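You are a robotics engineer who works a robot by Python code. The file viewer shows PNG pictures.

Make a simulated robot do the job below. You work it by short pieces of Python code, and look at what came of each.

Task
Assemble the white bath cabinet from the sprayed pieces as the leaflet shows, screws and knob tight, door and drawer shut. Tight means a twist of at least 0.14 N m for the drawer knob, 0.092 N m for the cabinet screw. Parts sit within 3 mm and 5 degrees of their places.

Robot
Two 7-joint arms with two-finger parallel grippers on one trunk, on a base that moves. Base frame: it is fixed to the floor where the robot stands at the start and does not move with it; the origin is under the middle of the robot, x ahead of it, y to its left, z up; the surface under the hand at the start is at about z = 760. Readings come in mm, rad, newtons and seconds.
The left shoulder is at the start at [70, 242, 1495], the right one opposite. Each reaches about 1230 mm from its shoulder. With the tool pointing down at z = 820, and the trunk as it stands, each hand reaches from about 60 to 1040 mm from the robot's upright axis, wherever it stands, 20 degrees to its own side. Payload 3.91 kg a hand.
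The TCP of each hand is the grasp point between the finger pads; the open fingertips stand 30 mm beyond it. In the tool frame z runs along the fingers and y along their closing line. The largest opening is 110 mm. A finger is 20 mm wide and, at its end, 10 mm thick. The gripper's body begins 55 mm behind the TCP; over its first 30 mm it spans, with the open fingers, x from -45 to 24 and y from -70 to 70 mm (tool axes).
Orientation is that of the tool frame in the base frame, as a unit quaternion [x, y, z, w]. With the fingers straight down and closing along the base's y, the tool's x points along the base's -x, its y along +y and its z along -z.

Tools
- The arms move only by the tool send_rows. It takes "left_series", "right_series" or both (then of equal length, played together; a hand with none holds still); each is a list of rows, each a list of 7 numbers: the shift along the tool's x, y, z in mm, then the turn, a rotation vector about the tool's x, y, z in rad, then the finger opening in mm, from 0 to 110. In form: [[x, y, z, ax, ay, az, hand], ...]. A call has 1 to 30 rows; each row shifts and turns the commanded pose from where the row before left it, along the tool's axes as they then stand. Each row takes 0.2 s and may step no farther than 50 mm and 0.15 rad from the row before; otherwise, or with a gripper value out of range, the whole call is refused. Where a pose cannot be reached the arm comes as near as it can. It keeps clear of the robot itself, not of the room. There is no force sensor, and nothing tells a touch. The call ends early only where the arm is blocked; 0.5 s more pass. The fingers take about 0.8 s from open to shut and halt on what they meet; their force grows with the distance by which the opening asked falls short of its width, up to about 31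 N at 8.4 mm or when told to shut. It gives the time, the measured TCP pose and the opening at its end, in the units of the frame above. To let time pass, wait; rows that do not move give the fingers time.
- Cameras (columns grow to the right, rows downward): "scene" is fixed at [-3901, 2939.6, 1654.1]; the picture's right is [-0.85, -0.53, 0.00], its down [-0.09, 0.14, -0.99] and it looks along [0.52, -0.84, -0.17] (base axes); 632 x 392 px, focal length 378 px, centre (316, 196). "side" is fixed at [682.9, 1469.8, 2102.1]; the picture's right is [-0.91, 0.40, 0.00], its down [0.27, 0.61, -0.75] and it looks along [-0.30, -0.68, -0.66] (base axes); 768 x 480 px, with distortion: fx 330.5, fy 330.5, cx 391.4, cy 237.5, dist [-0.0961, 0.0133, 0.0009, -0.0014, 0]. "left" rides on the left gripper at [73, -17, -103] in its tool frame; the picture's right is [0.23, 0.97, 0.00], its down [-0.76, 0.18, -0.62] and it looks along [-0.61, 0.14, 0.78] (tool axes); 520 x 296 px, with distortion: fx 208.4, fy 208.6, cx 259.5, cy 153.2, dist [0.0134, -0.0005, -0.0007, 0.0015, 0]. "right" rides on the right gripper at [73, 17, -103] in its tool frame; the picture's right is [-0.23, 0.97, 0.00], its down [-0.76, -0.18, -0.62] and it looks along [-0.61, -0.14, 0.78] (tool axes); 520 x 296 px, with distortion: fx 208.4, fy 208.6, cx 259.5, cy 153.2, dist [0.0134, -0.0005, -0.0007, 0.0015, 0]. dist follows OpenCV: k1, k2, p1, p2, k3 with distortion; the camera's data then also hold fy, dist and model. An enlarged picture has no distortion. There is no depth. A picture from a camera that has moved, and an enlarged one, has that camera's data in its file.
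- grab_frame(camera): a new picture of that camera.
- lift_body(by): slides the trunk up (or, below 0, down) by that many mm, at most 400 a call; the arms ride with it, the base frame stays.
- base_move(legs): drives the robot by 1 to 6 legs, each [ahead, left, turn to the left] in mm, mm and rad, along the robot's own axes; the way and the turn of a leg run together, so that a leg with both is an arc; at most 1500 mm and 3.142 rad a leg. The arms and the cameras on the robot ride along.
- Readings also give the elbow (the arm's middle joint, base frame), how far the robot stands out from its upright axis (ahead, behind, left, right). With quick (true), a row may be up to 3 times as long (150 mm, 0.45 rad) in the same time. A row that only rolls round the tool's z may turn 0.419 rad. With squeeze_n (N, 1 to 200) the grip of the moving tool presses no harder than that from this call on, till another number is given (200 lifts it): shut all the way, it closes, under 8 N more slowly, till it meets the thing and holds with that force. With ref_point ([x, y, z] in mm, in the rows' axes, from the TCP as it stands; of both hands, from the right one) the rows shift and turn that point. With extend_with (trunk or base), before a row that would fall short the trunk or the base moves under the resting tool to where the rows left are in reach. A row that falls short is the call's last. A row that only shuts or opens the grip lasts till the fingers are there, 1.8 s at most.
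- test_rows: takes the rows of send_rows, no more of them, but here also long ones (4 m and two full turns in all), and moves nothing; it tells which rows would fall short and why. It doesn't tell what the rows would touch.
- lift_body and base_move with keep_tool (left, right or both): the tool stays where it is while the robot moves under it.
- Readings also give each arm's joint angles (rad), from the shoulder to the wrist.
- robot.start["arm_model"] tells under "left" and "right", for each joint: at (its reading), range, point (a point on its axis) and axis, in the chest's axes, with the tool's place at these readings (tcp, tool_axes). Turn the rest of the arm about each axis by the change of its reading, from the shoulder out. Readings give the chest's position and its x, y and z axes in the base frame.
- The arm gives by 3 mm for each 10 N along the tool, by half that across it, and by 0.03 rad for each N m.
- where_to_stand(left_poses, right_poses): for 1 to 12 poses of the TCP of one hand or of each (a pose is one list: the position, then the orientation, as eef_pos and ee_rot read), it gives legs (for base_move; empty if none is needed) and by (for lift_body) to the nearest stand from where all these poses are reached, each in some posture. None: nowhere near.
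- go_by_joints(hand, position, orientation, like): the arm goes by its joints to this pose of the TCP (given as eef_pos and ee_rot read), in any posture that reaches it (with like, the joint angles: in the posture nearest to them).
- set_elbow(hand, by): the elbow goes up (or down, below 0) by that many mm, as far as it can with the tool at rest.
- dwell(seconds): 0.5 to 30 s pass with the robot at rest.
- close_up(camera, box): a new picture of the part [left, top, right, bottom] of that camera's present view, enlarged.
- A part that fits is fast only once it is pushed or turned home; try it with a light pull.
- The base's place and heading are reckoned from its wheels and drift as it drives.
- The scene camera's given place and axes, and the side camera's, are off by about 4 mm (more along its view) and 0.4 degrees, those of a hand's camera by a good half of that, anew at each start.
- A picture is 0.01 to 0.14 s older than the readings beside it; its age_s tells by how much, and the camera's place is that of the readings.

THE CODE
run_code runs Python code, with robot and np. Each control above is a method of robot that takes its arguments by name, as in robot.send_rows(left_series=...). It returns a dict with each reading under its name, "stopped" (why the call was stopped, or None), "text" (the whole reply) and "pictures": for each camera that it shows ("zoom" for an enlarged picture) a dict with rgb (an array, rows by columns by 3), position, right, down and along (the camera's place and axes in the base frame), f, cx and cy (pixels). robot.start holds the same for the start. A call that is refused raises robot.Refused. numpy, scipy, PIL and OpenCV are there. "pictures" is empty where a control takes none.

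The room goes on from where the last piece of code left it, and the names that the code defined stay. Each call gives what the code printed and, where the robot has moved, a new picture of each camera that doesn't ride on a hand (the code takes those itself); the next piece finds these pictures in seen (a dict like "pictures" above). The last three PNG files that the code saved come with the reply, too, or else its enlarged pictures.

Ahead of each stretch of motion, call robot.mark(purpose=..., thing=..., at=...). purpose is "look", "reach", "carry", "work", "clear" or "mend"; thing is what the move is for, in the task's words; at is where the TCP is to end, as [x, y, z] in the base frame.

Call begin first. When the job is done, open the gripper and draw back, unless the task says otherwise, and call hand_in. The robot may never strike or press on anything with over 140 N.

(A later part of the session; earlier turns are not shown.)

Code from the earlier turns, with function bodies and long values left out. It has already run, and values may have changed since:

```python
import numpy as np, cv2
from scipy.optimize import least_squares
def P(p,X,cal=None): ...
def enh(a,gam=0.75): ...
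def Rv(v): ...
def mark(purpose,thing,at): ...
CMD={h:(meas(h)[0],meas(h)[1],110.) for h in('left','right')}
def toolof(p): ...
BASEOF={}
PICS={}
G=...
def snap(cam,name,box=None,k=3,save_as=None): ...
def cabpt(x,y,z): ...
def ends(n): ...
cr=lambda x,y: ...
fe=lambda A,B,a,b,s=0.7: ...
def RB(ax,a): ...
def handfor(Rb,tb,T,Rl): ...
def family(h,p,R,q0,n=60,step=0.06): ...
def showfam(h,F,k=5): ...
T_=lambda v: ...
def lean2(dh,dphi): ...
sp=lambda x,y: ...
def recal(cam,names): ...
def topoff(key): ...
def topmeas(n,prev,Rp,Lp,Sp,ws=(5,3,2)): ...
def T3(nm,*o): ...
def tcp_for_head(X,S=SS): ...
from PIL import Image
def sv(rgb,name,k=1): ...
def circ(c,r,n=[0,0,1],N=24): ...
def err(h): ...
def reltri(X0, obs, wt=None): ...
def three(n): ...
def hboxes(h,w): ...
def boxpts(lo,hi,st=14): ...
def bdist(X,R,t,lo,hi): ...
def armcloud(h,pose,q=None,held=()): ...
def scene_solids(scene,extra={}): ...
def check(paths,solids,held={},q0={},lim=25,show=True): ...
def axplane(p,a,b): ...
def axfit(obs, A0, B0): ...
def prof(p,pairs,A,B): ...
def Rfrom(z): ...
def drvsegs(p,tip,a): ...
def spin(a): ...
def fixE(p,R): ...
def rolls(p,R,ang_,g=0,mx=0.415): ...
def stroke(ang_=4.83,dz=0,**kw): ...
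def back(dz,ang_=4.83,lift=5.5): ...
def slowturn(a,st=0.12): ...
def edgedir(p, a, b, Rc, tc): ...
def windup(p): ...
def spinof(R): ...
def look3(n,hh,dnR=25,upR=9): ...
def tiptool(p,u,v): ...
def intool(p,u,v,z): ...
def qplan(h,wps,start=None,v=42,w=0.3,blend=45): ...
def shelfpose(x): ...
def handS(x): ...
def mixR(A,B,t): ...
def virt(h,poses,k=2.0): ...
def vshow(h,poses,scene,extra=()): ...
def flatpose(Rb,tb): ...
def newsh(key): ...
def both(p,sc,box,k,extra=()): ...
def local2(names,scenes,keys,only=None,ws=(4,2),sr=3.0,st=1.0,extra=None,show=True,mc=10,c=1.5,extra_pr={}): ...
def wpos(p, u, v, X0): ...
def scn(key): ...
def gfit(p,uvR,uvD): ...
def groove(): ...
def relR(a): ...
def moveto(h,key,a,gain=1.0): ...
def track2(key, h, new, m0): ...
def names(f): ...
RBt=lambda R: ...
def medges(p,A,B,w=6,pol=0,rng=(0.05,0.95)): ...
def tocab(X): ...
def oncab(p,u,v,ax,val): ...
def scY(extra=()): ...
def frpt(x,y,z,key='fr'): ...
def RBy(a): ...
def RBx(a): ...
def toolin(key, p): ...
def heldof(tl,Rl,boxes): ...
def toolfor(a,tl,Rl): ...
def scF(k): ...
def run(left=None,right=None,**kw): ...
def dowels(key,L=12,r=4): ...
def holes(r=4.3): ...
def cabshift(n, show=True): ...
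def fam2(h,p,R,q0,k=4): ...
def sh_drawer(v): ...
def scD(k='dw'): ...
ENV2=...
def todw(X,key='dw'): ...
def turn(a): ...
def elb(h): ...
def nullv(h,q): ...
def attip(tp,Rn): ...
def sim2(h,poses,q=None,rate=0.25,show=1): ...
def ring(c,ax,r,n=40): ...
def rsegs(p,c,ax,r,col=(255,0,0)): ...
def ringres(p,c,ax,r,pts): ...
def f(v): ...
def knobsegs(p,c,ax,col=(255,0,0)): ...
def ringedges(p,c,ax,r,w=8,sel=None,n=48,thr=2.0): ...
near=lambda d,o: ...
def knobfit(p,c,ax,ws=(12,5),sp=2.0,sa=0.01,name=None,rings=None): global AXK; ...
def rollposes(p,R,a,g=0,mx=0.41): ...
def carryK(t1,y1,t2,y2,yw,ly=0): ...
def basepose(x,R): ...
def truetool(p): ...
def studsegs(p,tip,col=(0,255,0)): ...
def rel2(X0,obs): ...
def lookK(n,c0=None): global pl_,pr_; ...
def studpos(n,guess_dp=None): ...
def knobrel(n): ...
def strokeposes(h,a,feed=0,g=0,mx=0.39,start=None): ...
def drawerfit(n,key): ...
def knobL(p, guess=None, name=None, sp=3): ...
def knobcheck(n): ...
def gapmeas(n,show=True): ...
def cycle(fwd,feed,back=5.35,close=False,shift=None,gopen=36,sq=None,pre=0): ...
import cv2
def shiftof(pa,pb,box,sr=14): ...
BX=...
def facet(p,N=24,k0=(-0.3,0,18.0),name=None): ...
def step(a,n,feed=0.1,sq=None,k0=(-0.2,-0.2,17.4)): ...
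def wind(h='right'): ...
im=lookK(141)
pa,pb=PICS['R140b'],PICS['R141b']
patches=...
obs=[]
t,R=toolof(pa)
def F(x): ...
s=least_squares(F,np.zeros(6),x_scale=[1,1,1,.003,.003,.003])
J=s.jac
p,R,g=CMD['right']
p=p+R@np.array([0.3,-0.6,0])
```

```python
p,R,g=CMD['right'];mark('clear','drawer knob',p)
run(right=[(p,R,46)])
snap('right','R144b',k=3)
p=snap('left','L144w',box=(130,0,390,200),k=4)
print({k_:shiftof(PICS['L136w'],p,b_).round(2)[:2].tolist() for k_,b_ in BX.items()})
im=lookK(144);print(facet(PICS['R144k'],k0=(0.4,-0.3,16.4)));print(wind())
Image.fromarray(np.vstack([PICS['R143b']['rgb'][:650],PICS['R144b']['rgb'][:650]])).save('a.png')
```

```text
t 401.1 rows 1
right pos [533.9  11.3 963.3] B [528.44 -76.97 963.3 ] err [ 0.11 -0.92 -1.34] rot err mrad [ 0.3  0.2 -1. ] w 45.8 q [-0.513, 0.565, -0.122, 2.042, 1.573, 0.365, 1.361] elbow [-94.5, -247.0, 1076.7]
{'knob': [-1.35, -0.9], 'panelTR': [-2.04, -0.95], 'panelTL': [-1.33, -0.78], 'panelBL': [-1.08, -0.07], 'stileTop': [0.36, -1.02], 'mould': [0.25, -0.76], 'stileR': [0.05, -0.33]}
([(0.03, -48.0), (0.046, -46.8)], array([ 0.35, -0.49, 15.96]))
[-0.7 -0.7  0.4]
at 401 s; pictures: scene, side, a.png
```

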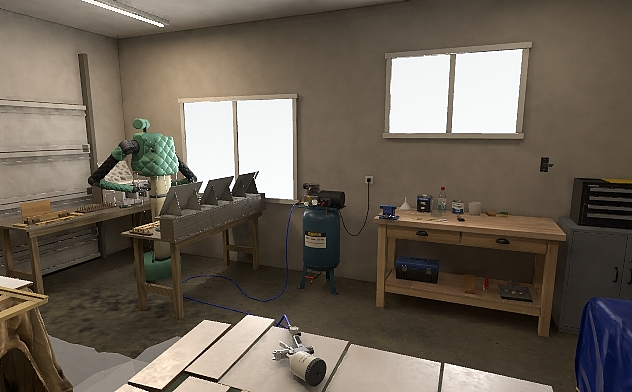

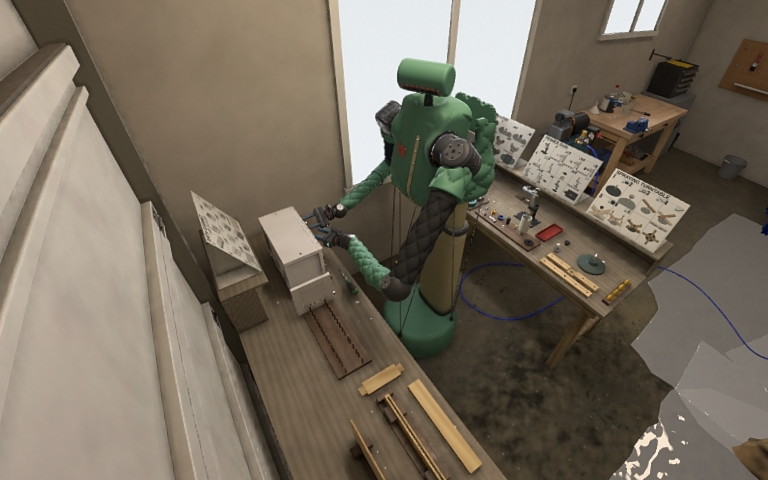

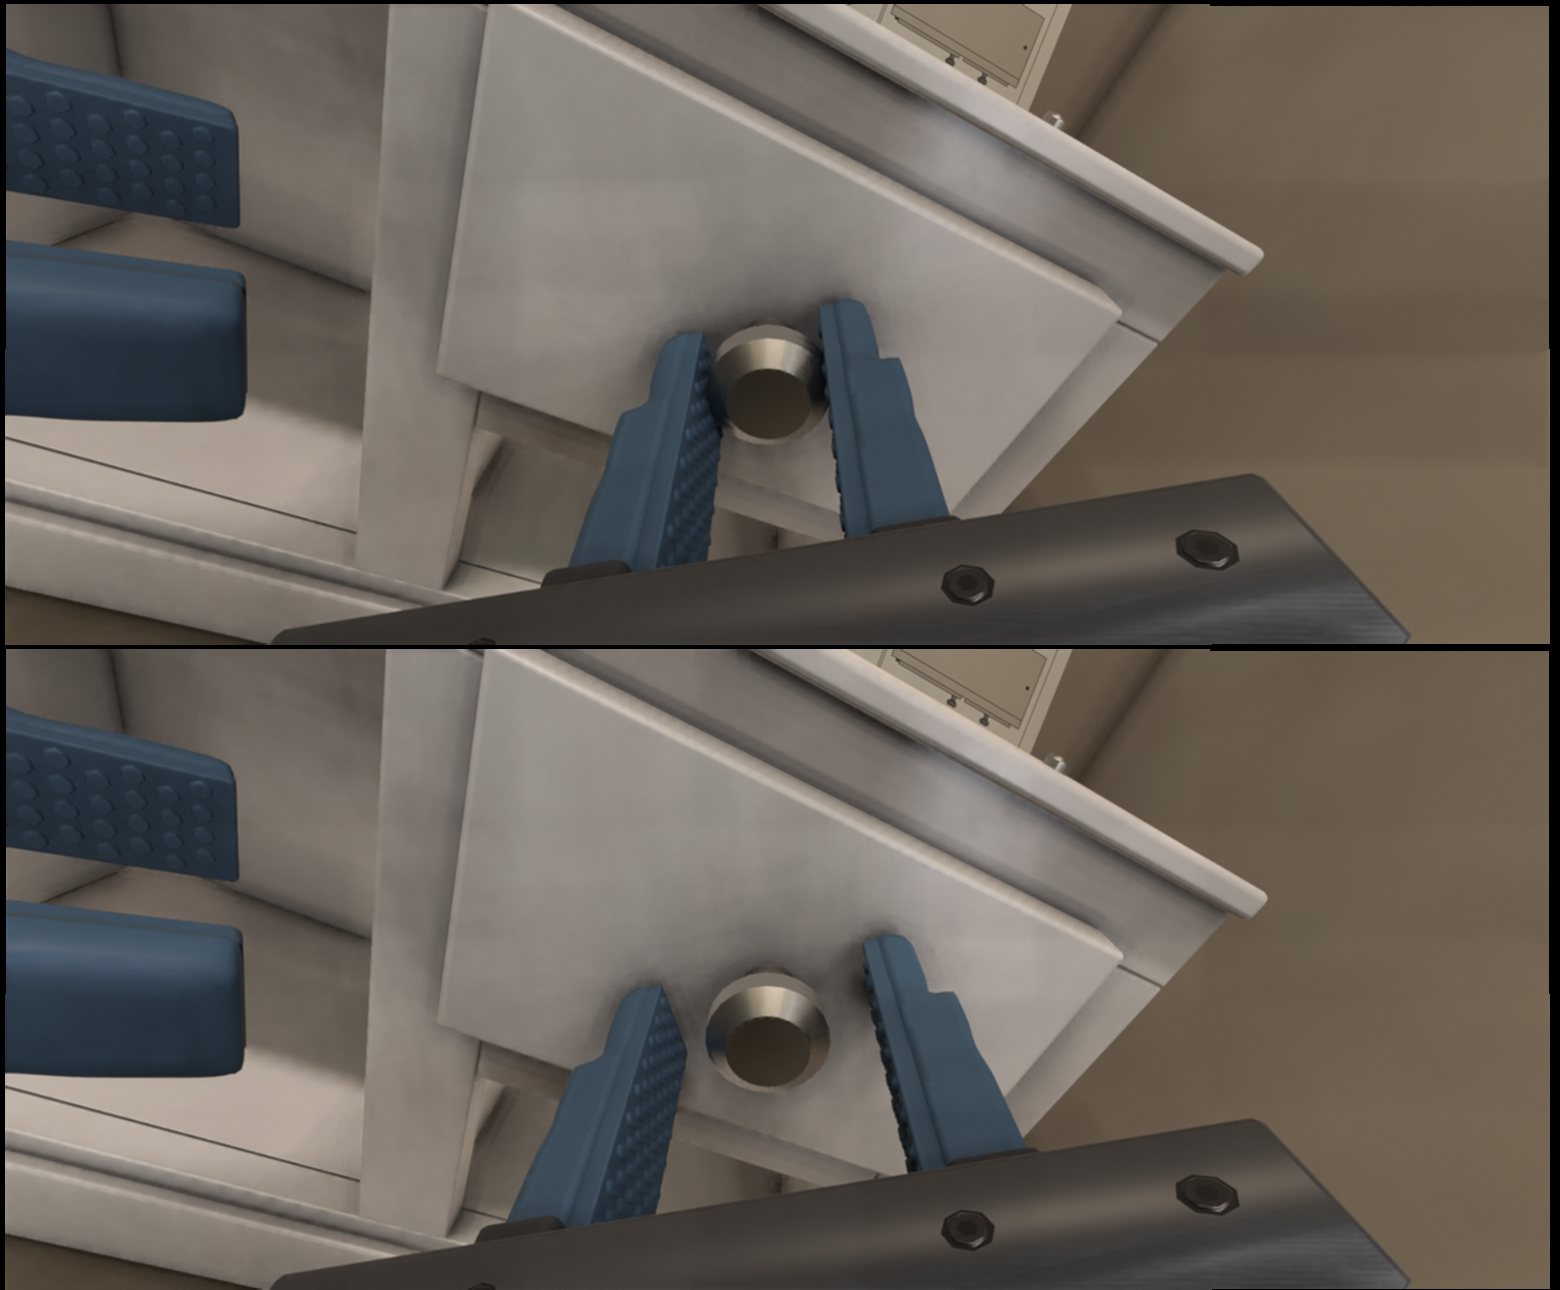

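```python
pa,pb=PICS['R143b'],PICS['R144b']
patches=[((1215,225,1280,290),-23.6),((1125,315,1175,360),-16.4),((330,505,385,560),-16.4),((425,560,480,598),-16.4),((935,40,1035,75),280),((1000,20,1075,60),280),((470,385,510,425),-16.4)]
obs=[]
for b,x in patches:
    s=shiftof(pa,pb,b,sr=10);c=np.array([(b[0]+b[2])/2,(b[1]+b[3])/2]);X=oncab(pa,c[0],c[1],0,x);print(b,s.round(2),np.round(X,1));obs.append((cabpt(*X),c,c+s[:2]))
t,R=toolof(pa)
s=least_squares(F,np.zeros(6),x_scale=[1,1,1,.003,.003,.003]);J=s.jac;print(s.x[:3].round(2),(s.x[3:]*1000).round(1),'sd',(np.sqrt(np.diag(np.linalg.inv(J.T@J)))*[1,1,1,1e3,1e3,1e3]).round(2),s.fun.round(1))
```

```text
(1215, 225, 1280, 290) [ 3.99 -1.16  0.99] [ -23.6 -195.9  218.5]
(1125, 315, 1175, 360) [ 2.87 -0.22  0.98] [ -16.4 -196.6  191.8]
(330, 505, 385, 560) [3.28 2.97 0.98] [-16.4  -5.8  23.5]
(425, 560, 480, 598) [3.55 2.15 0.54] [-16.4 -38.2  12. ]
(935, 40, 1035, 75) [ 1.81 -3.33  0.91] [ 280.  -205.8  234.1]
(1000, 20, 1075, 60) [ 2.06 -4.02  0.99] [ 280.  -229.   254.5]
(470, 385, 510, 425) [1.08 4.36 0.97] [-16.4 -38.6  95.6]
[0.39 0.1  0.81] [ 2.7 -3.   8.1] sd [0.06 0.09 0.06 0.47 0.47 0.48] [-0.9  0.4  0.5 -0.2  0.4  1.3 -0.8  1.4  0.1 -0.3  0.5 -0.1  0.5 -2.5  0.4  0.1  0.8  0.9 -1. ]
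at 401 s; pictures: none, as the robot has not moved
```

```python
for k in ['L98d','L102d','L103p','L104','L105','L106','L107','L108','L109','L110','L102','L98']:
    print(k,PICS[k]['rgb'].shape)
Image.fromarray(PICS['L98d']['rgb']).save('a.png');Image.fromarray(PICS['L102d']['rgb']).save('b.png');Image.fromarray(PICS['L103p']['rgb']).save('c.png')
print(sorted([k for k in PICS if not k[1:].isdigit()]))
import os;print([f for f in os.listdir('.') if not f[0].isdigit()])
```

```text
L98d (960, 1200, 3)
L102d (1190, 700, 3)
L103p (600, 1200, 3)
L104 (645, 1560, 3)
L105 (645, 1560, 3)
L106 (645, 1560, 3)
L107 (645, 1560, 3)
L108 (645, 1560, 3)
L109 (645, 1560, 3)
L110 (645, 1560, 3)
L102 (645, 1560, 3)
L98 (645, 1560, 3)
['L0b', 'L100h', 'L101h', 'L102d', 'L102l', 'L102s', 'L103p', 'L110a', 'L111a', 'L119k', 'L120a', 'L120k', 'L120s', 'L124k', 'L125k', 'L126k', 'L127k', 'L128k', 'L129k', 'L130k', 'L131g', 'L131k', 'L132g', 'L132k', 'L133g', 'L133k', 'L134k', 'L135k', 'L135w', 'L136k', 'L136w', 'L137k', 'L137w', 'L138k', 'L138w', 'L139k', 'L139w', 'L140b', 'L140k', 'L140w', 'L141b', 'L141k', 'L141w', 'L142k', 'L143k', 'L143w', 'L144k', 'L144w', 'L44z', 'L56z', 'L98d', 'L98h', 'L98w', 'L99h', 'Lh68', 'Lh69', 'Lh70', 'Lh71', 'Lh72', 'Lh73', 'Lh77', 'Lh86', 'Lh87', 'Lw73', 'Lw80', 'Lw83', 'Lw86', 'Lw87', 'R100w', 'R101w', 'R102a', 'R102b', 'R103l', 'R107h', 'R108h', 'R109h', 'R110h', 'R111h', 'R120k', 'R121k', 'R122k', 'R123k', 'R124k', 'R125k', 'R126k', 'R127k', 'R128k', 'R129k', 'R130k', 'R131k', 'R132k', 'R133k', 'R134k', 'R135k', 'R136k', 'R137k', 'R138k', 'R139k', 'R140b', 'R140k', 'R141b', 'R141k', 'R142k', 'R143b', 'R143k', 'R144b', 'R144k', 'R24y', 'R24z', 'R41z', 'R56z', 'R93b', 'R93h', 'R94h', 'R96h', 'R98w', 'Rf73', 'S103f', 'S105f', 'S111d', 'S116e', 'S41z', 'S93b',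 'SD']
['l1.png', 'now.json', 'h3.png', '.link', 'r.png', 'mr0.png', 'ml0b.png', 'leaf.png', 'l2.png', 'mot.py', '.new', 'a.png', 'h1.png', 'ml2.png', '.mark', 'c.png', 'kin.py', '.shown', 's2.png', 'z3.png', 'z1.png', 'h2.png', 'vis.py', 's1.png', 'l.png', 'z.png', 'ml0.png', 'mod.py', 'z4.png', 'printed.txt', 'z5.png', 'ms0.png', 'pics', 'z2.png', 'mr2.png', 'mc0.png', 'chk.py', 'b.png']
at 401 s; pictures: a.png, b.png, c.png
```

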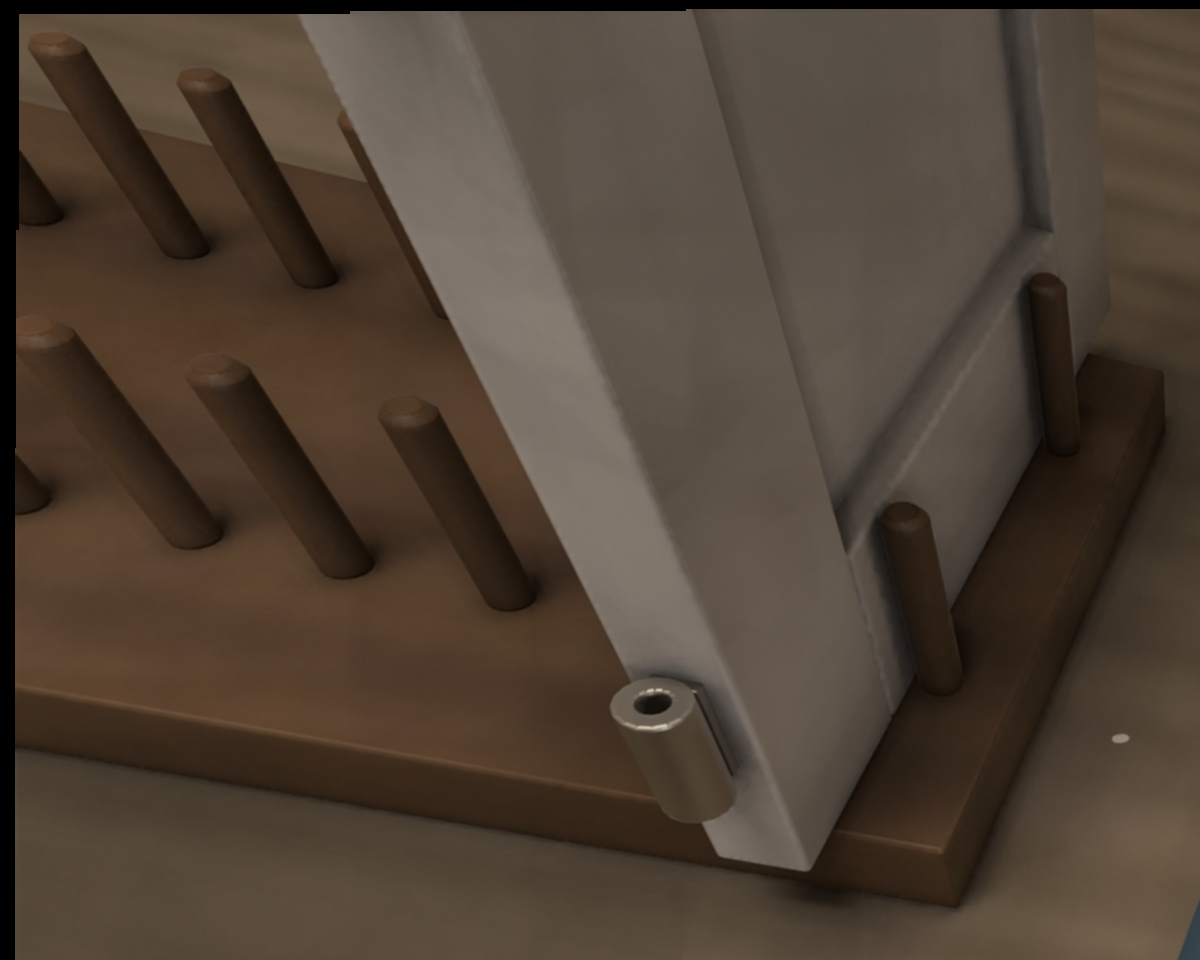

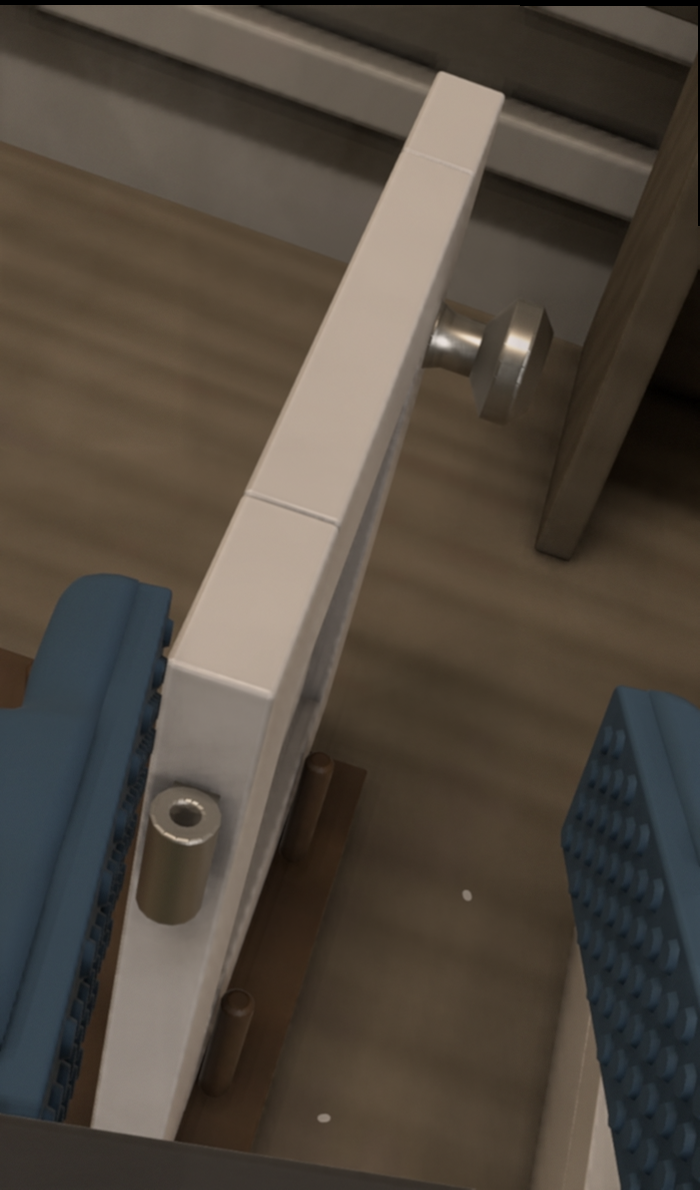

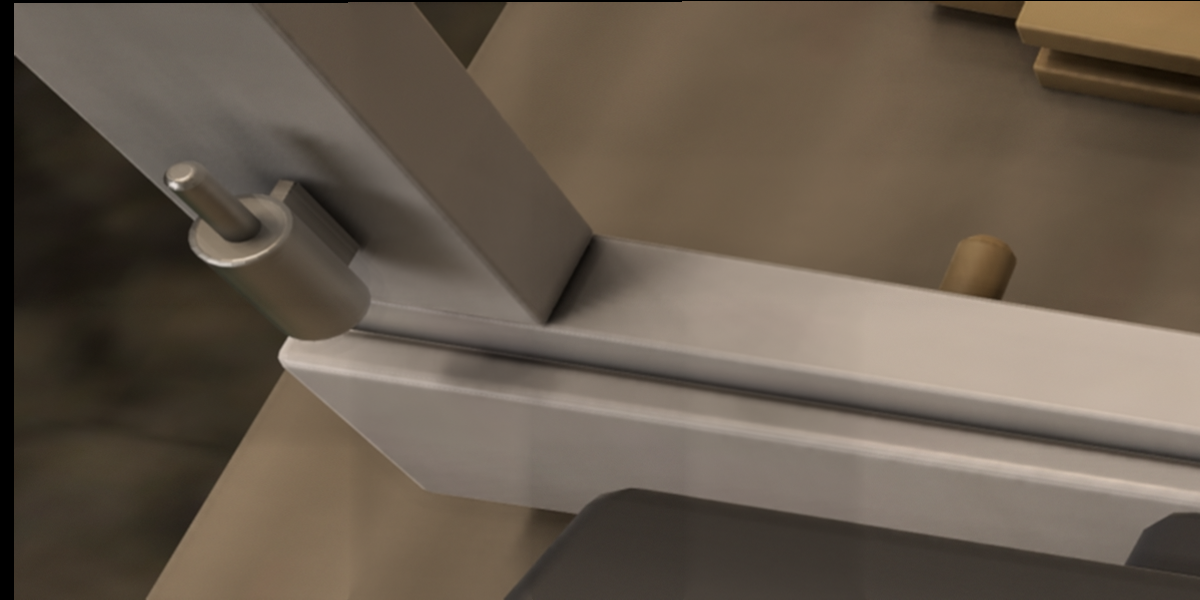

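View /workdir/runs/start0/leaf.png

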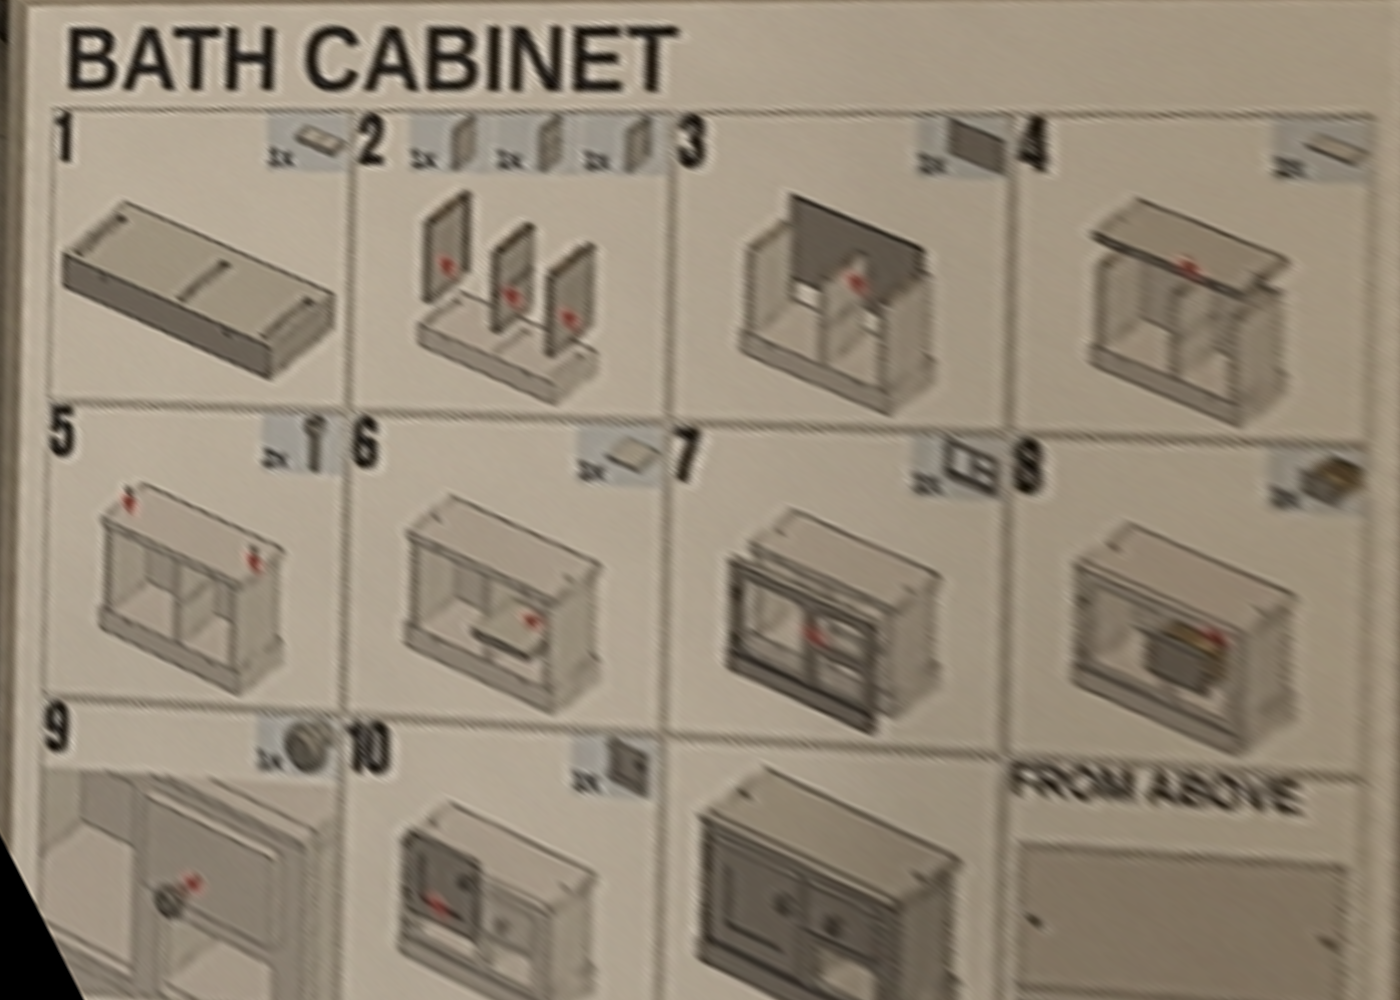

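View /workdir/runs/start0/mod.py

```text
     1	
     2	CAMT={'left':(np.array([73,-17,-103.]),),'right':(np.array([73,17,-103.]),)}
     3	def toolof(p):
     4	    # tool pose (base frame) that goes with a hand picture, from the given camera pose
     5	    t,Rc=MOUNT[p['cam']];cpose(p);R=p['R']@Rc.T
     6	    return np.array(p['position'],float)-R@t,R
     7	def rect(x0,x1,y0,y1,z): return [([x0,y0,z],[x1,y0,z]),([x0,y1,z],[x1,y1,z]),([x0,y0,z],[x0,y1,z]),([x1,y0,z],[x1,y1,z])]
     8	def bodyRt(v,key,p=None):
     9	    a=v[key];R=Rz(a[5])@Ry(a[4])@Rx(a[3])
    10	    if key in BASEOF:
    11	        b=BASEOF[key]
    12	        if isinstance(b,str):
    13	            R0,t0=bodyRt(v,b,p);return R0@R,t0+R0@a[:3]
    14	        return Rz(YAW)@R@b,frB(a[:3])
    15	    return Rz(YAW)@R,frB(a[:3])
    16	BASEOF={}
    17	def world(v,sh,key):
    18	    R,t=bodyRt(v,key);Bx,E=SH[sh](v);return np.array(E,float)@R.T+t
    19	def hit(o,X,R,t,lo,hi,eps=0.4):
    20	    a=(o-t)@R;d=(X-t)@R-a;lo=np.array(lo)+eps;hi=np.array(hi)-eps
    21	    with np.errstate(divide='ignore',invalid='ignore'):
    22	        t0=(lo-a)/d;t1=(hi-a)/d
    23	    tn=np.minimum(t0,t1).max(-1);tf=np.maximum(t0,t1).min(-1)
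    24	    return (tn<tf)&(tn<1)&(tf>0)
    25	def handboxes(w):
    26	    h=w/2;B=[([-47,-72,-100],[26,72,-52])]
    27	    B+=[([-12,h-1.5,-56],[12,h+12,32]),([-12,-h-12,-56],[12,-h+1.5,32]),([-12,h-1.5,-56],[12,h+19,6]),([-12,-h-19,-56],[12,-h+1.5,6]),([-16,h-1.5,-60],[16,h+24,-40]),([-16,-h-24,-60],[16,-h+1.5,-40])]
    28	    return B
    29	def solids(p,scene,v):
    30	    Sd=[]
    31	    for sh,key in scene:
    32	        R,t=bodyRt(v,key);Sd+=[(R,t,lo,hi) for lo,hi in SH[sh](v)[0]]
    33	    for h,(t,R,w) in p.get('hands',{}).items():
    34	        Sd+=[(R,t,lo,hi) for lo,hi in handboxes(w)]
    35	        if h!=p['cam']: Sd.append((R,t,[-60,-60,-250],[95,60,-85]))
    36	    return Sd
    37	def visruns(p,Sd,A,B,minlen=14):
    38	    o,R=cpose(p);s=np.linspace(0,1,80);X=A+(B-A)*s[:,None];ok=(X-o)@R[:,2]>30
    39	    uv=P(p,X);H,W=p['rgb'].shape[:2];ok&=(uv[:,0]>14)&(uv[:,0]<W-18)&(uv[:,1]>14)&(uv[:,1]<H-8)
    40	    if not ok.any(): return []
    41	    for Rb,t,lo,hi in Sd: ok&=~hit(o,X,Rb,t,lo,hi)
    42	    out=[];i=0
    43	    while i<80:
    44	        if ok[i]:
    45	            j=i
    46	            while j+1<80 and ok[j+1]: j+=1
    47	            if np.linalg.norm(uv[j]-uv[i])>=minlen: out.append((uv[i],uv[j]))
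    48	            i=j
    49	        i+=1
    50	    return out
    51	def contrast(p,a,b):
    52	    t=(b-a)/np.linalg.norm(b-a);n=np.array([-t[1],t[0]]);Q=a+(b-a)*np.linspace(0,1,20)[:,None]
    53	    f=lambda Z:cv2.remap(p['g'],Z[None,:,0].astype(np.float32),Z[None,:,1].astype(np.float32),cv2.INTER_LINEAR)[0]
    54	    return float(np.median(np.linalg.norm(f(Q+2*n)-f(Q-2*n),axis=1)))
    55	def collect(p,scene,v,w=3,only=None,mc=10,minlen=14):
    56	    Sd=solids(p,scene,v);O=[]
    57	    for sh,key in scene:
    58	        if only is not None and key not in only: continue
    59	        for i,(A,B) in enumerate(world(v,sh,key)):
    60	            for a,b in visruns(p,Sd,A,B,minlen):
    61	                a2,b2,r=edge(p,a,b,w)
    62	                if r<0.55 and contrast(p,a2,b2)>mc: O.append((p,sh,key,i,np.array([a2,b2]),0.6+12/np.linalg.norm(b-a)))
    63	    return O
    64	def eres(O,v):
    65	    W={};out=[];CP={}
    66	    for p,sh,key,i,q,s in O:
    67	        if (sh,key) not in W: W[sh,key]=world(v,sh,key)
    68	        if id(p) not in CP: CP[id(p)]=cpose(p,v)
    69	        o,R=CP[id(p)];A,B=W[sh,key][i];a=(A-o)@R;b=(B-o)@R
    70	        n=np.array([a[1]*b[2]-a[2]*b[1],a[2]*b[0]-a[0]*b[2],a[0]*b[1]-a[1]*b[0]])
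    71	        out.append(((q[:,0]-p['cx'])*n[0]+(q[:,1]-p['cy'])*n[1]+n[2]*p['f'])/np.hypot(n[0],n[1])/s)
    72	    return out
    73	def efit(O,prior,extra=None,show=True,loss='cauchy'):
    74	    init={k:(np.array(G[k],float) if np.ndim(G[k]) else float(G[k])) for k in prior}
    75	    def fun(u):
    76	        v={**G,**u};return eres(O,v)+(extra(v) if extra else [])
    77	    u=fit(fun,init,prior,loss=loss,show=show);G.update(u)
    78	    for k in u:
    79	        if k in CAL: CAL[k]=np.array(u[k])
    80	    return u
    81	def overlay(p,scene,name,box=None,k=1,O=None,e=False):
    82	    Sd=solids(p,scene,G);segs=[]
    83	    for sh,key in scene:
    84	        for A,B in world(G,sh,key): segs+=[(a,b,(255,0,0)) for a,b in visruns(p,Sd,A,B,3)]
    85	    if O: segs+=[(o[4][0],o[4][1],(0,255,0)) for o in O if o[0] is p]
    86	    H,W=p['rgb'].shape[:2];return crop(p,box or[0,0,W,H],k,name,segs,e=e)
    87	def sh_base(v):
    88	    D,W,Hb=v['D'],v['W'],v['Hb'];E=list(boxedges([0,-W/2,-Hb],[D,W/2,0]))
    89	    for y in(-v['ym'],0,v['ym']): E+=rect(v['m0'],v['m1'],y-v['mw']/2,y+v['mw']/2,0)
    90	    return [([0,-W/2,-Hb],[D,W/2,0])],E
    91	def sh_panel(v,D):
    92	    T,H,tl=v['T'],v['H'],v['tl'];t0,t1=v['t0'],v['t1']
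    93	    E=list(boxedges([0,-T/2,0],[D,T/2,H]))
    94	    E+=rect(t0,t1,-T/2,T/2,H+tl-0.5)+rect(t0,t1,-T/2,T/2,-tl+0.5)
    95	    return [([0,-T/2,0],[D,T/2,H]),([t0,-T/2,-tl],[t1,T/2,H+tl])],E
    96	def sh_box(lo,hi): return [(lo,hi)],list(boxedges(lo,hi))
    97	SH={'base':sh_base,'side':lambda v:sh_panel(v,v['D']),'div':lambda v:sh_panel(v,v['Dd']),
    98	 'door':lambda v:sh_box([0,-v['doT']/2,0],[v['doW'],v['doT']/2,v['doH']]),
    99	 'shelf':lambda v:sh_box([0,-v['shT']/2,0],[v['shA'],v['shT']/2,v['shB']]),
   100	 'back':lambda v:sh_box([-v['bkW']/2,-v['bkT']/2,0],[v['bkW']/2,v['bkT']/2,v['bkH']])}
   101	
```

View /workdir/runs/start0/chk.py

```text
     1	
     2	def hboxes(h,w):
     3	    a=w/2;sy=-17 if h=='left' else 17
     4	    return [([-11,a,6],[11,a+10,31]),([-11,-a-10,6],[11,-a,31]),([-12,a,-55],[12,a+16,6]),([-12,-a-16,-55],[12,-a,6]),
     5	      ([-16,a,-60],[16,a+18,-44]),([-16,-a-18,-60],[16,-a,-44]),([-45,-56,-104],[25,56,-55]),([-38,-38,-150],[38,38,-100]),([52,sy-26,-128],[96,sy+26,-80]),([20,sy-15,-140],[75,sy+15,-105])]
     6	def boxpts(lo,hi,st=14):
     7	    lo=np.array(lo,float);hi=np.array(hi,float);ax=[np.linspace(lo[i],hi[i],max(2,int(np.ceil((hi[i]-lo[i])/st))+1)) for i in range(3)]
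     8	    Q=np.stack(np.meshgrid(*ax,indexing='ij'),-1).reshape(-1,3);m=((Q==lo)|(Q==hi)).any(1);return Q[m]
     9	def bdist(X,R,t,lo,hi):
    10	    q=(X-t)@R;d=np.maximum(np.array(lo)-q,q-np.array(hi));return np.linalg.norm(np.maximum(d,0),axis=1)+np.minimum(d.max(1),0)
    11	def armcloud(h,pose,q=None,held=()):
    12	    p,R,w=pose;X=np.vstack([boxpts(lo,hi) for lo,hi in hboxes(h,w)])@R.T+p;r=np.zeros(len(X));lab=['hand']*len(X)
    13	    wr=p-190*R[:,2];Y=[wr];rr=[52]
    14	    if q is not None:
    15	        pts=fk(h,q)[2];el=pts[3]
    16	        for s in np.linspace(0.08,1,12): Y.append(wr+(el-wr)*s);rr.append(42+22*s)
    17	    X=np.vstack([X,Y]);r=np.r_[r,rr];lab+=['wrist']+['arm']*(len(Y)-1)
    18	    for Rl,tl,lo,hi in held:
    19	        Z=(boxpts(lo,hi,10)@Rl.T+tl)@R.T+p;X=np.vstack([X,Z]);r=np.r_[r,np.zeros(len(Z))];lab+=['held']*len(Z)
    20	    return X,r,np.array(lab)
    21	def scene_solids(scene,extra={}):
    22	    D={}
    23	    for sh,key in scene:
    24	        R,t=bodyRt(G,key);D[key]=[(R,t,lo,hi) for lo,hi in SH[sh](G)[0]]
    25	    for k,(lo,hi) in extra.items(): D[k]=[(Rz(YAW),np.zeros(3),lo,hi)]
    26	    return D
    27	def check(paths,solids,held={},q0={},lim=25,show=True):
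    28	    N=max(len(s) for s in paths.values());PS={h:(list(paths[h])+[paths[h][-1]]*(N-len(paths[h])) if h in paths else [CMD[h]]*N) for h in('left','right')}
    29	    q={h:np.array(q0.get(h,ST[h+'_joint angles']),float) for h in PS};out={};worst={h:0 for h in PS};QS={h:[] for h in PS}
    30	    def rec(k,d,i):
    31	        if d<lim and d<out.get(k,(1e9,))[0]: out[k]=(round(float(d),1),i)
    32	    for i in range(N):
    33	        C={}
    34	        for h in PS:
    35	            q[h],e=iks(h,q[h],PS[h][i][0],PS[h][i][1]);worst[h]=max(worst[h],e);QS[h].append(q[h]);C[h]=armcloud(h,PS[h][i],q[h],held.get(h,()))
    36	            if h not in paths: continue
    37	            X,r,lab=C[h]
    38	            for k,Bs in solids.items():
    39	                d=np.min([bdist(X,*b) for b in Bs],0)-r
    40	                for l in set(lab): rec((h,str(l),k),d[lab==l].min(),i)
    41	        from scipy.spatial.distance import cdist
    42	        D=cdist(C['left'][0],C['right'][0])-C['left'][1][:,None]-C['right'][1][None]
    43	        for a in set(C['left'][2]):
    44	            for b in set(C['right'][2]): rec(('L'+a,'R'+b),D[np.ix_(C['left'][2]==a,C['right'][2]==b)].min(),i)
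    45	    if show:
    46	        for h in paths:
    47	            Q=np.array(QS[h]);rg=np.array(AM[h]['range']);mg=np.minimum(Q-rg[:,0],rg[:,1]-Q).min(0)
    48	            print(h,'N',len(paths[h]),'end q',q[h],'elbowB',toB(fk(h,q[h])[2][3]).round(),'ikerr',round(worst[h],1),'margins',{j+1:round(float(m),2) for j,m in enumerate(mg) if m<0.15})
    49	        for k,v in out.items(): print('   near',k,v)
    50	    return q
    51	
```

View /workdir/runs/start0/mot.py

```text
     1	
     2	from scipy.spatial.transform import Slerp
     3	DOWN=np.diag([-1.,1,-1])
     4	ST={}
     5	def q2R(q): return Rot.from_quat(q).as_matrix()
     6	def upd(r):
     7	    for k,v in r.items():
     8	        if k not in('pictures',): ST[k]=v
     9	def meas(h): return np.array(ST[h+'_eef_pos'],float),q2R(ST[h+'_ee_rot'])
    10	def rv(R): return Rot.from_matrix(R).as_rotvec()
    11	def Rv(v): return Rot.from_rotvec(v).as_matrix()
    12	def ang(A,B): return np.linalg.norm(rv(A.T@B))
    13	def plan(h,wps,v=42,w=0.13,blend=45,acc=2.0,start=None):
    14	    # wps: (pos,R,opening[,speed of that leg]); gives one pose a row on a rounded, eased path
    15	    p,R,g=start or CMD[h];K=[(np.array(p,float),R,g,v)]
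    16	    for q in wps:
    17	        K.append((K[-1][0] if q[0] is None else np.array(q[0],float),K[-1][1] if q[1] is None else q[1],K[-1][2] if q[2] is None else q[2],q[3] if len(q)>3 else v))
    18	    n=len(K)-1
    19	    def lin(i,t): 
    20	        a,b=K[i],K[i+1];return a[0]+(b[0]-a[0])*t,a[1]@Rv(rv(a[1].T@b[1])*t),a[2]+(b[2]-a[2])*t
    21	    def mix(a,b,t): return a[0]+(b[0]-a[0])*t,a[1]@Rv(rv(a[1].T@b[1])*t),a[2]+(b[2]-a[2])*t
    22	    Ls=[max(np.linalg.norm(K[i+1][0]-K[i][0]),200*ang(K[i][1],K[i+1][1]),1e-6) for i in range(n)]
    23	    bl=blend if np.ndim(blend) else [blend]*n
    24	    D=[];Vs=[]
    25	    for i in range(n):
    26	        t0=min(bl[i-1]/Ls[i],0.5 if i<n-1 else 0.9) if i>0 else 0;t1=1-min(bl[i]/Ls[i],0.5 if i>0 else 0.9) if i<n-1 else 1
    27	        for t in np.linspace(t0,t1,40): D.append(lin(i,t));Vs.append(K[i+1][3])
    28	        if i<n-1:
    29	            a=lin(i,t1);b=K[i+1][:3];c=lin(i+1,min(bl[i]/Ls[i+1],0.5 if i+1<n-1 else 0.9))
    30	            for t in np.linspace(0,1,30)[1:-1]: D.append(mix(mix(a,b,t),mix(b,c,t),t));Vs.append(K[i+1][3]*(1-t)+K[i+2][3]*t)
    31	    ds=np.array([max(np.linalg.norm(D[i+1][0]-D[i][0]),ang(D[i][1],D[i+1][1])*v/w,abs(D[i+1][2]-D[i][2])*0.05,1e-9) for i in range(len(D)-1)])
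    32	    vv=np.array(Vs,float);a=v/acc;vv[0]=vv[-1]=0
    33	    for i in range(1,len(vv)): vv[i]=min(vv[i],np.sqrt(vv[i-1]**2+2*a*ds[i-1]))
    34	    for i in range(len(vv)-2,-1,-1): vv[i]=min(vv[i],np.sqrt(vv[i+1]**2+2*a*ds[i]))
    35	    T=np.r_[0,np.cumsum(2*ds/np.maximum(vv[1:]+vv[:-1],1e-9))];N=max(1,int(np.ceil(T[-1]-1e-6)));out=[]
    36	    for t in np.linspace(0,T[-1],N+1)[1:]:
    37	        i=min(np.searchsorted(T,t,side='right')-1,len(D)-2);out.append(mix(D[i],D[i+1],min(1,(t-T[i])/max(T[i+1]-T[i],1e-12))))
    38	    out[-1]=K[-1][:3]
    39	    return out
    40	def torows(h,poses,start=None):
    41	    p,R,g=start or CMD[h];rows=[]
    42	    for q,S,k in poses:
    43	        rows.append([*map(float,R.T@(q-p)),*map(float,rv(R.T@S)),float(np.clip(k,0,110))]);p,R=q,S
    44	    return rows
    45	def status(hs=('left','right')):
    46	    for h in hs:
    47	        p,R=meas(h);print(h,'pos',p,'B',toB(p),'err',p-CMD[h][0],'rot err mrad',np.round(rv(R@CMD[h][1].T)*1e3,1),'w',ST[h+'_width'],'q',ST[h+'_joint angles'],'elbow',ST[h+'_elbow'])
    48	def run(left=None,right=None,**kw):
    49	    S={h:list(s) for h,s in(('left',left),('right',right)) if s is not None}
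    50	    N=max(len(s) for s in S.values())
    51	    for s in S.values(): s+=[s[-1]]*(N-len(s))
    52	    nc=int(np.ceil(N/30));cuts=np.linspace(0,N,nc+1).astype(int)
    53	    for a,b in zip(cuts[:-1],cuts[1:]):
    54	        r=robot.send_rows(**{h+'_series':torows(h,s[a:b]) for h,s in S.items()},**kw);upd(r)
    55	        for h,s in S.items(): CMD[h]=s[b-1]
    56	        if r['stopped']:
    57	            print('STOPPED',r['text']);status(S);raise RuntimeError('stopped')
    58	    print('t',ST['t'],'rows',N);status(S)
    59	    return r
    60	def test(left=None,right=None,start={}):
    61	    S={h:list(s) for h,s in(('left',left),('right',right)) if s is not None}
    62	    N=max(len(s) for s in S.values())
    63	    for s in S.values(): s+=[s[-1]]*(N-len(s))
    64	    ix=np.unique(np.rint(np.linspace(0,N-1,min(N,30))).astype(int))
    65	    r=robot.test_rows(**{h+'_series':torows(h,[s[i] for i in ix]) for h,s in S.items()});print('test',N,r['text'])
    66	    return r
    67	def grip(h,g,**kw):
    68	    p,R,_=CMD[h];return run(**{h:[(p,R,g)]},**kw)
    69	def mark(purpose,thing,at): robot.mark(purpose=purpose,thing=thing,at=[round(float(x),1) for x in at])
    70	
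```

View /workdir/runs/start0/kin.py

```text
     1	
     2	AM=robot.start['arm_model']
     3	def fk(h,q,chest=None):
     4	    m=AM[h];R=np.eye(3);t=np.zeros(3);pts=[];ax=[]
     5	    for i in range(7):
     6	        a=np.array(m['axis'][i],float);a/=np.linalg.norm(a);p=np.array(m['point'][i],float)
     7	        pts.append(R@p+t);ax.append(R@a)
     8	        Ri=Rv(a*(q[i]-m['at'][i]));t=R@(p-Ri@p)+t;R=R@Ri
     9	    T=np.array(m['tool_axes'],float).T;U,_,V=np.linalg.svd(T);T=U@V
    10	    cp,cR=chest or getchest()
    11	    return cp+cR@(R@np.array(m['tcp'])+t),cR@R@T,np.array(pts)@cR.T+cp,np.array(ax)@cR.T
    12	def getchest():
    13	    cR=np.array(ST['chest axes'],float).T;U,_,V=np.linalg.svd(cR)
    14	    return np.array(ST['chest position'],float)+[0,0,-8.5],U@V
    15	def iks(h,q,p,R,chest=None,it=25):
    16	    q=np.array(q,float);rg=np.array(AM[h]['range'])
    17	    for k in range(it):
    18	        p0,R0,pts,ax=fk(h,q,chest);e=np.r_[(p-p0)/1000,rv(R@R0.T)*0.3]
    19	        if np.linalg.norm(e)<1e-4: break
    20	        J=np.r_[np.cross(ax,p0-pts).T/1000,ax.T*0.3];W=np.ones(7)
    21	        for _ in range(3):
    22	            dq=W*((J*W).T@np.linalg.solve((J*W)@(J*W).T+1e-4*np.eye(6),e))
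    23	            bad=((q+dq>rg[:,1])&(dq>0))|((q+dq<rg[:,0])&(dq<0))
    24	            if not bad.any(): break
    25	            W[bad]=0
    26	        q=np.clip(q+dq*min(1,0.2/max(np.abs(dq).max(),1e-9)),rg[:,0],rg[:,1])
    27	    return q,np.linalg.norm(e)*1000
    28	def sim(h,poses,q=None,chest=None,every=0):
    29	    q=np.array(ST[h+'_joint angles'] if q is None else q,float);worst=0;E=[]
    30	    for i,(p,R,g) in enumerate(poses):
    31	        q,e=iks(h,q,p,R,chest);worst=max(worst,e);pts=fk(h,q,chest)[2];E.append(toB(pts[3]))
    32	        if every and i%every==0: print('  ',i,q,'elbowB',E[-1],round(e,1))
    33	    E=np.array(E);print(h,'end q',q,'elbowB',E[-1].round(),'min',E.min(0).round(),'worst',round(worst,1))
    34	    return q
    35	
```

```python
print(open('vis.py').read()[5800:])
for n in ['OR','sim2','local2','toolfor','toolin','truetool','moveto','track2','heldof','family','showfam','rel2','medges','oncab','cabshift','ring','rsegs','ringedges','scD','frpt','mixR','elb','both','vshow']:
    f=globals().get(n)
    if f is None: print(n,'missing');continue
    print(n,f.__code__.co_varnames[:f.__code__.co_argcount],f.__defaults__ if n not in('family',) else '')
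print({k:np.round(G[k],2).tolist() for k in G if k.startswith('do') or k.startswith('fr') and np.ndim(G[k])==0})
print(scD('dwF'));print(ENV2)
```

```text
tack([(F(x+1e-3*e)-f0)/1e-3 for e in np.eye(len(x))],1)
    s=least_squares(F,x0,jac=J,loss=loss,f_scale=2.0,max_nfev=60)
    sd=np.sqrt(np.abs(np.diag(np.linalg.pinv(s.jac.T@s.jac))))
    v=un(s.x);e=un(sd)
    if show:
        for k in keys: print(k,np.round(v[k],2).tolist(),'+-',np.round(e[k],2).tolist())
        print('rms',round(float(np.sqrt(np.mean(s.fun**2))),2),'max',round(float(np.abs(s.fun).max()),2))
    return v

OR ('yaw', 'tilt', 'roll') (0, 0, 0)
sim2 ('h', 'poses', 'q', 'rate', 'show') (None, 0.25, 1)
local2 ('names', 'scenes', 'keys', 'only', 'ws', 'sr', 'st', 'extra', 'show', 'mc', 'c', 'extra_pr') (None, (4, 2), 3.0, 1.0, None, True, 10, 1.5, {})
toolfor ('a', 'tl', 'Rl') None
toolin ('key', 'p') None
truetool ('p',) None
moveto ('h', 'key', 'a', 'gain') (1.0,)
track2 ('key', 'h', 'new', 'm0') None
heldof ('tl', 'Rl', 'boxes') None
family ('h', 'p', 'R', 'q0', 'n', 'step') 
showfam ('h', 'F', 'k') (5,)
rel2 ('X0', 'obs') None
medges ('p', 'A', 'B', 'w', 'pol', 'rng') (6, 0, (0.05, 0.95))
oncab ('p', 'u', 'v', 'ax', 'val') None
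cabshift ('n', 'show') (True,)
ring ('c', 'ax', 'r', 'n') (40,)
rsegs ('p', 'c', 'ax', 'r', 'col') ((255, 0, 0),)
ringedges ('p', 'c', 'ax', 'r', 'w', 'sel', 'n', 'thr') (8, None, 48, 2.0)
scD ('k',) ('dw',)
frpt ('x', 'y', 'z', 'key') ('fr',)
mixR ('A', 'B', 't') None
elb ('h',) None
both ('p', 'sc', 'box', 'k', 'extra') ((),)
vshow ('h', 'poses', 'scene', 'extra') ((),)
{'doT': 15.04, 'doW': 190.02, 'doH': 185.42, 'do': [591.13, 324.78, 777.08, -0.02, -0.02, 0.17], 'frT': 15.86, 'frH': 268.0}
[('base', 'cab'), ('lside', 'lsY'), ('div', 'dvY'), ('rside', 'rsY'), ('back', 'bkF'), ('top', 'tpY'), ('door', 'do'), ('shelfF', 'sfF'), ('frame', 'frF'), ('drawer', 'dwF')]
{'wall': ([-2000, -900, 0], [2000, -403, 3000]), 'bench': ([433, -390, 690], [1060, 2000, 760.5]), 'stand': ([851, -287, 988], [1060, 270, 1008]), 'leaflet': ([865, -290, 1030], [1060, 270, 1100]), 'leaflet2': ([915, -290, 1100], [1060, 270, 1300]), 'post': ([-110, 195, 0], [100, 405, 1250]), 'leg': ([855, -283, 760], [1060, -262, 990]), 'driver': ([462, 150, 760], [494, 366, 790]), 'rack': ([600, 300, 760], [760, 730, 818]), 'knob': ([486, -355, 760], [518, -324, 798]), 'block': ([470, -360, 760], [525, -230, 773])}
at 401 s; pictures: none, as the robot has not moved
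```

```python
print({k:(np.round(G[k],1).tolist(),BASEOF.get(k) if isinstance(BASEOF.get(k),str) else None) for k in G if k.startswith('fr') or k.startswith('f1')})
print({k:round(float(G[k]),2) for k in G if np.ndim(G[k])==0 and k[0]=='f'})
ims=[cv2.resize(enh(PICS[k]['rgb']),(900,372)) for k in ['L103','L104','L105','L106','L107','L109','L110','L117']]
Image.fromarray(np.vstack([np.hstack(ims[i:i+2]) for i in range(0,8,2)])).save('a.png')
```

```text
{'frT': (15.9, None), 'frH': (268.0, None), 'fr': ([678.5, 701.5, 827.6, -0.1, 0.0, 0.2], None), 'frV': ([-14.0, 0.0, 0.0, 0.0, 0.0, 0.0], 'cab'), 'fr5': ([679.7, 700.9, 827.7, 0.1, -0.1, 0.2], None), 'fr6': ([-25.0, 0.0, 3.0, 0.0, 0.0, 0.0], 'cab'), 'fr7': ([-36.9, 7.2, 10.2, -0.2, -0.5, -0.1], 'cab'), 'fr8': ([-14.7, 0.3, -0.6, 0.2, -0.2, -0.1], 'cab'), 'fr9': ([-7.0, -0.2, -0.3, 0.0, 0.4, 0.1], 'cab'), 'frF': ([-0.3, 0.0, 0.0, 0.0, 0.0, 0.0], 'cab')}
{'frT': 15.86, 'frH': 268.0, 'fz0': -49.88, 'fz1': 218.28, 'fa': 165.29, 'fb0': -34.14, 'fb1': -5.04, 'fc0': 1.88, 'fc1': 189.61, 'fm0': 83.43, 'fm1': 107.55}
at 401 s; pictures: a.png
```

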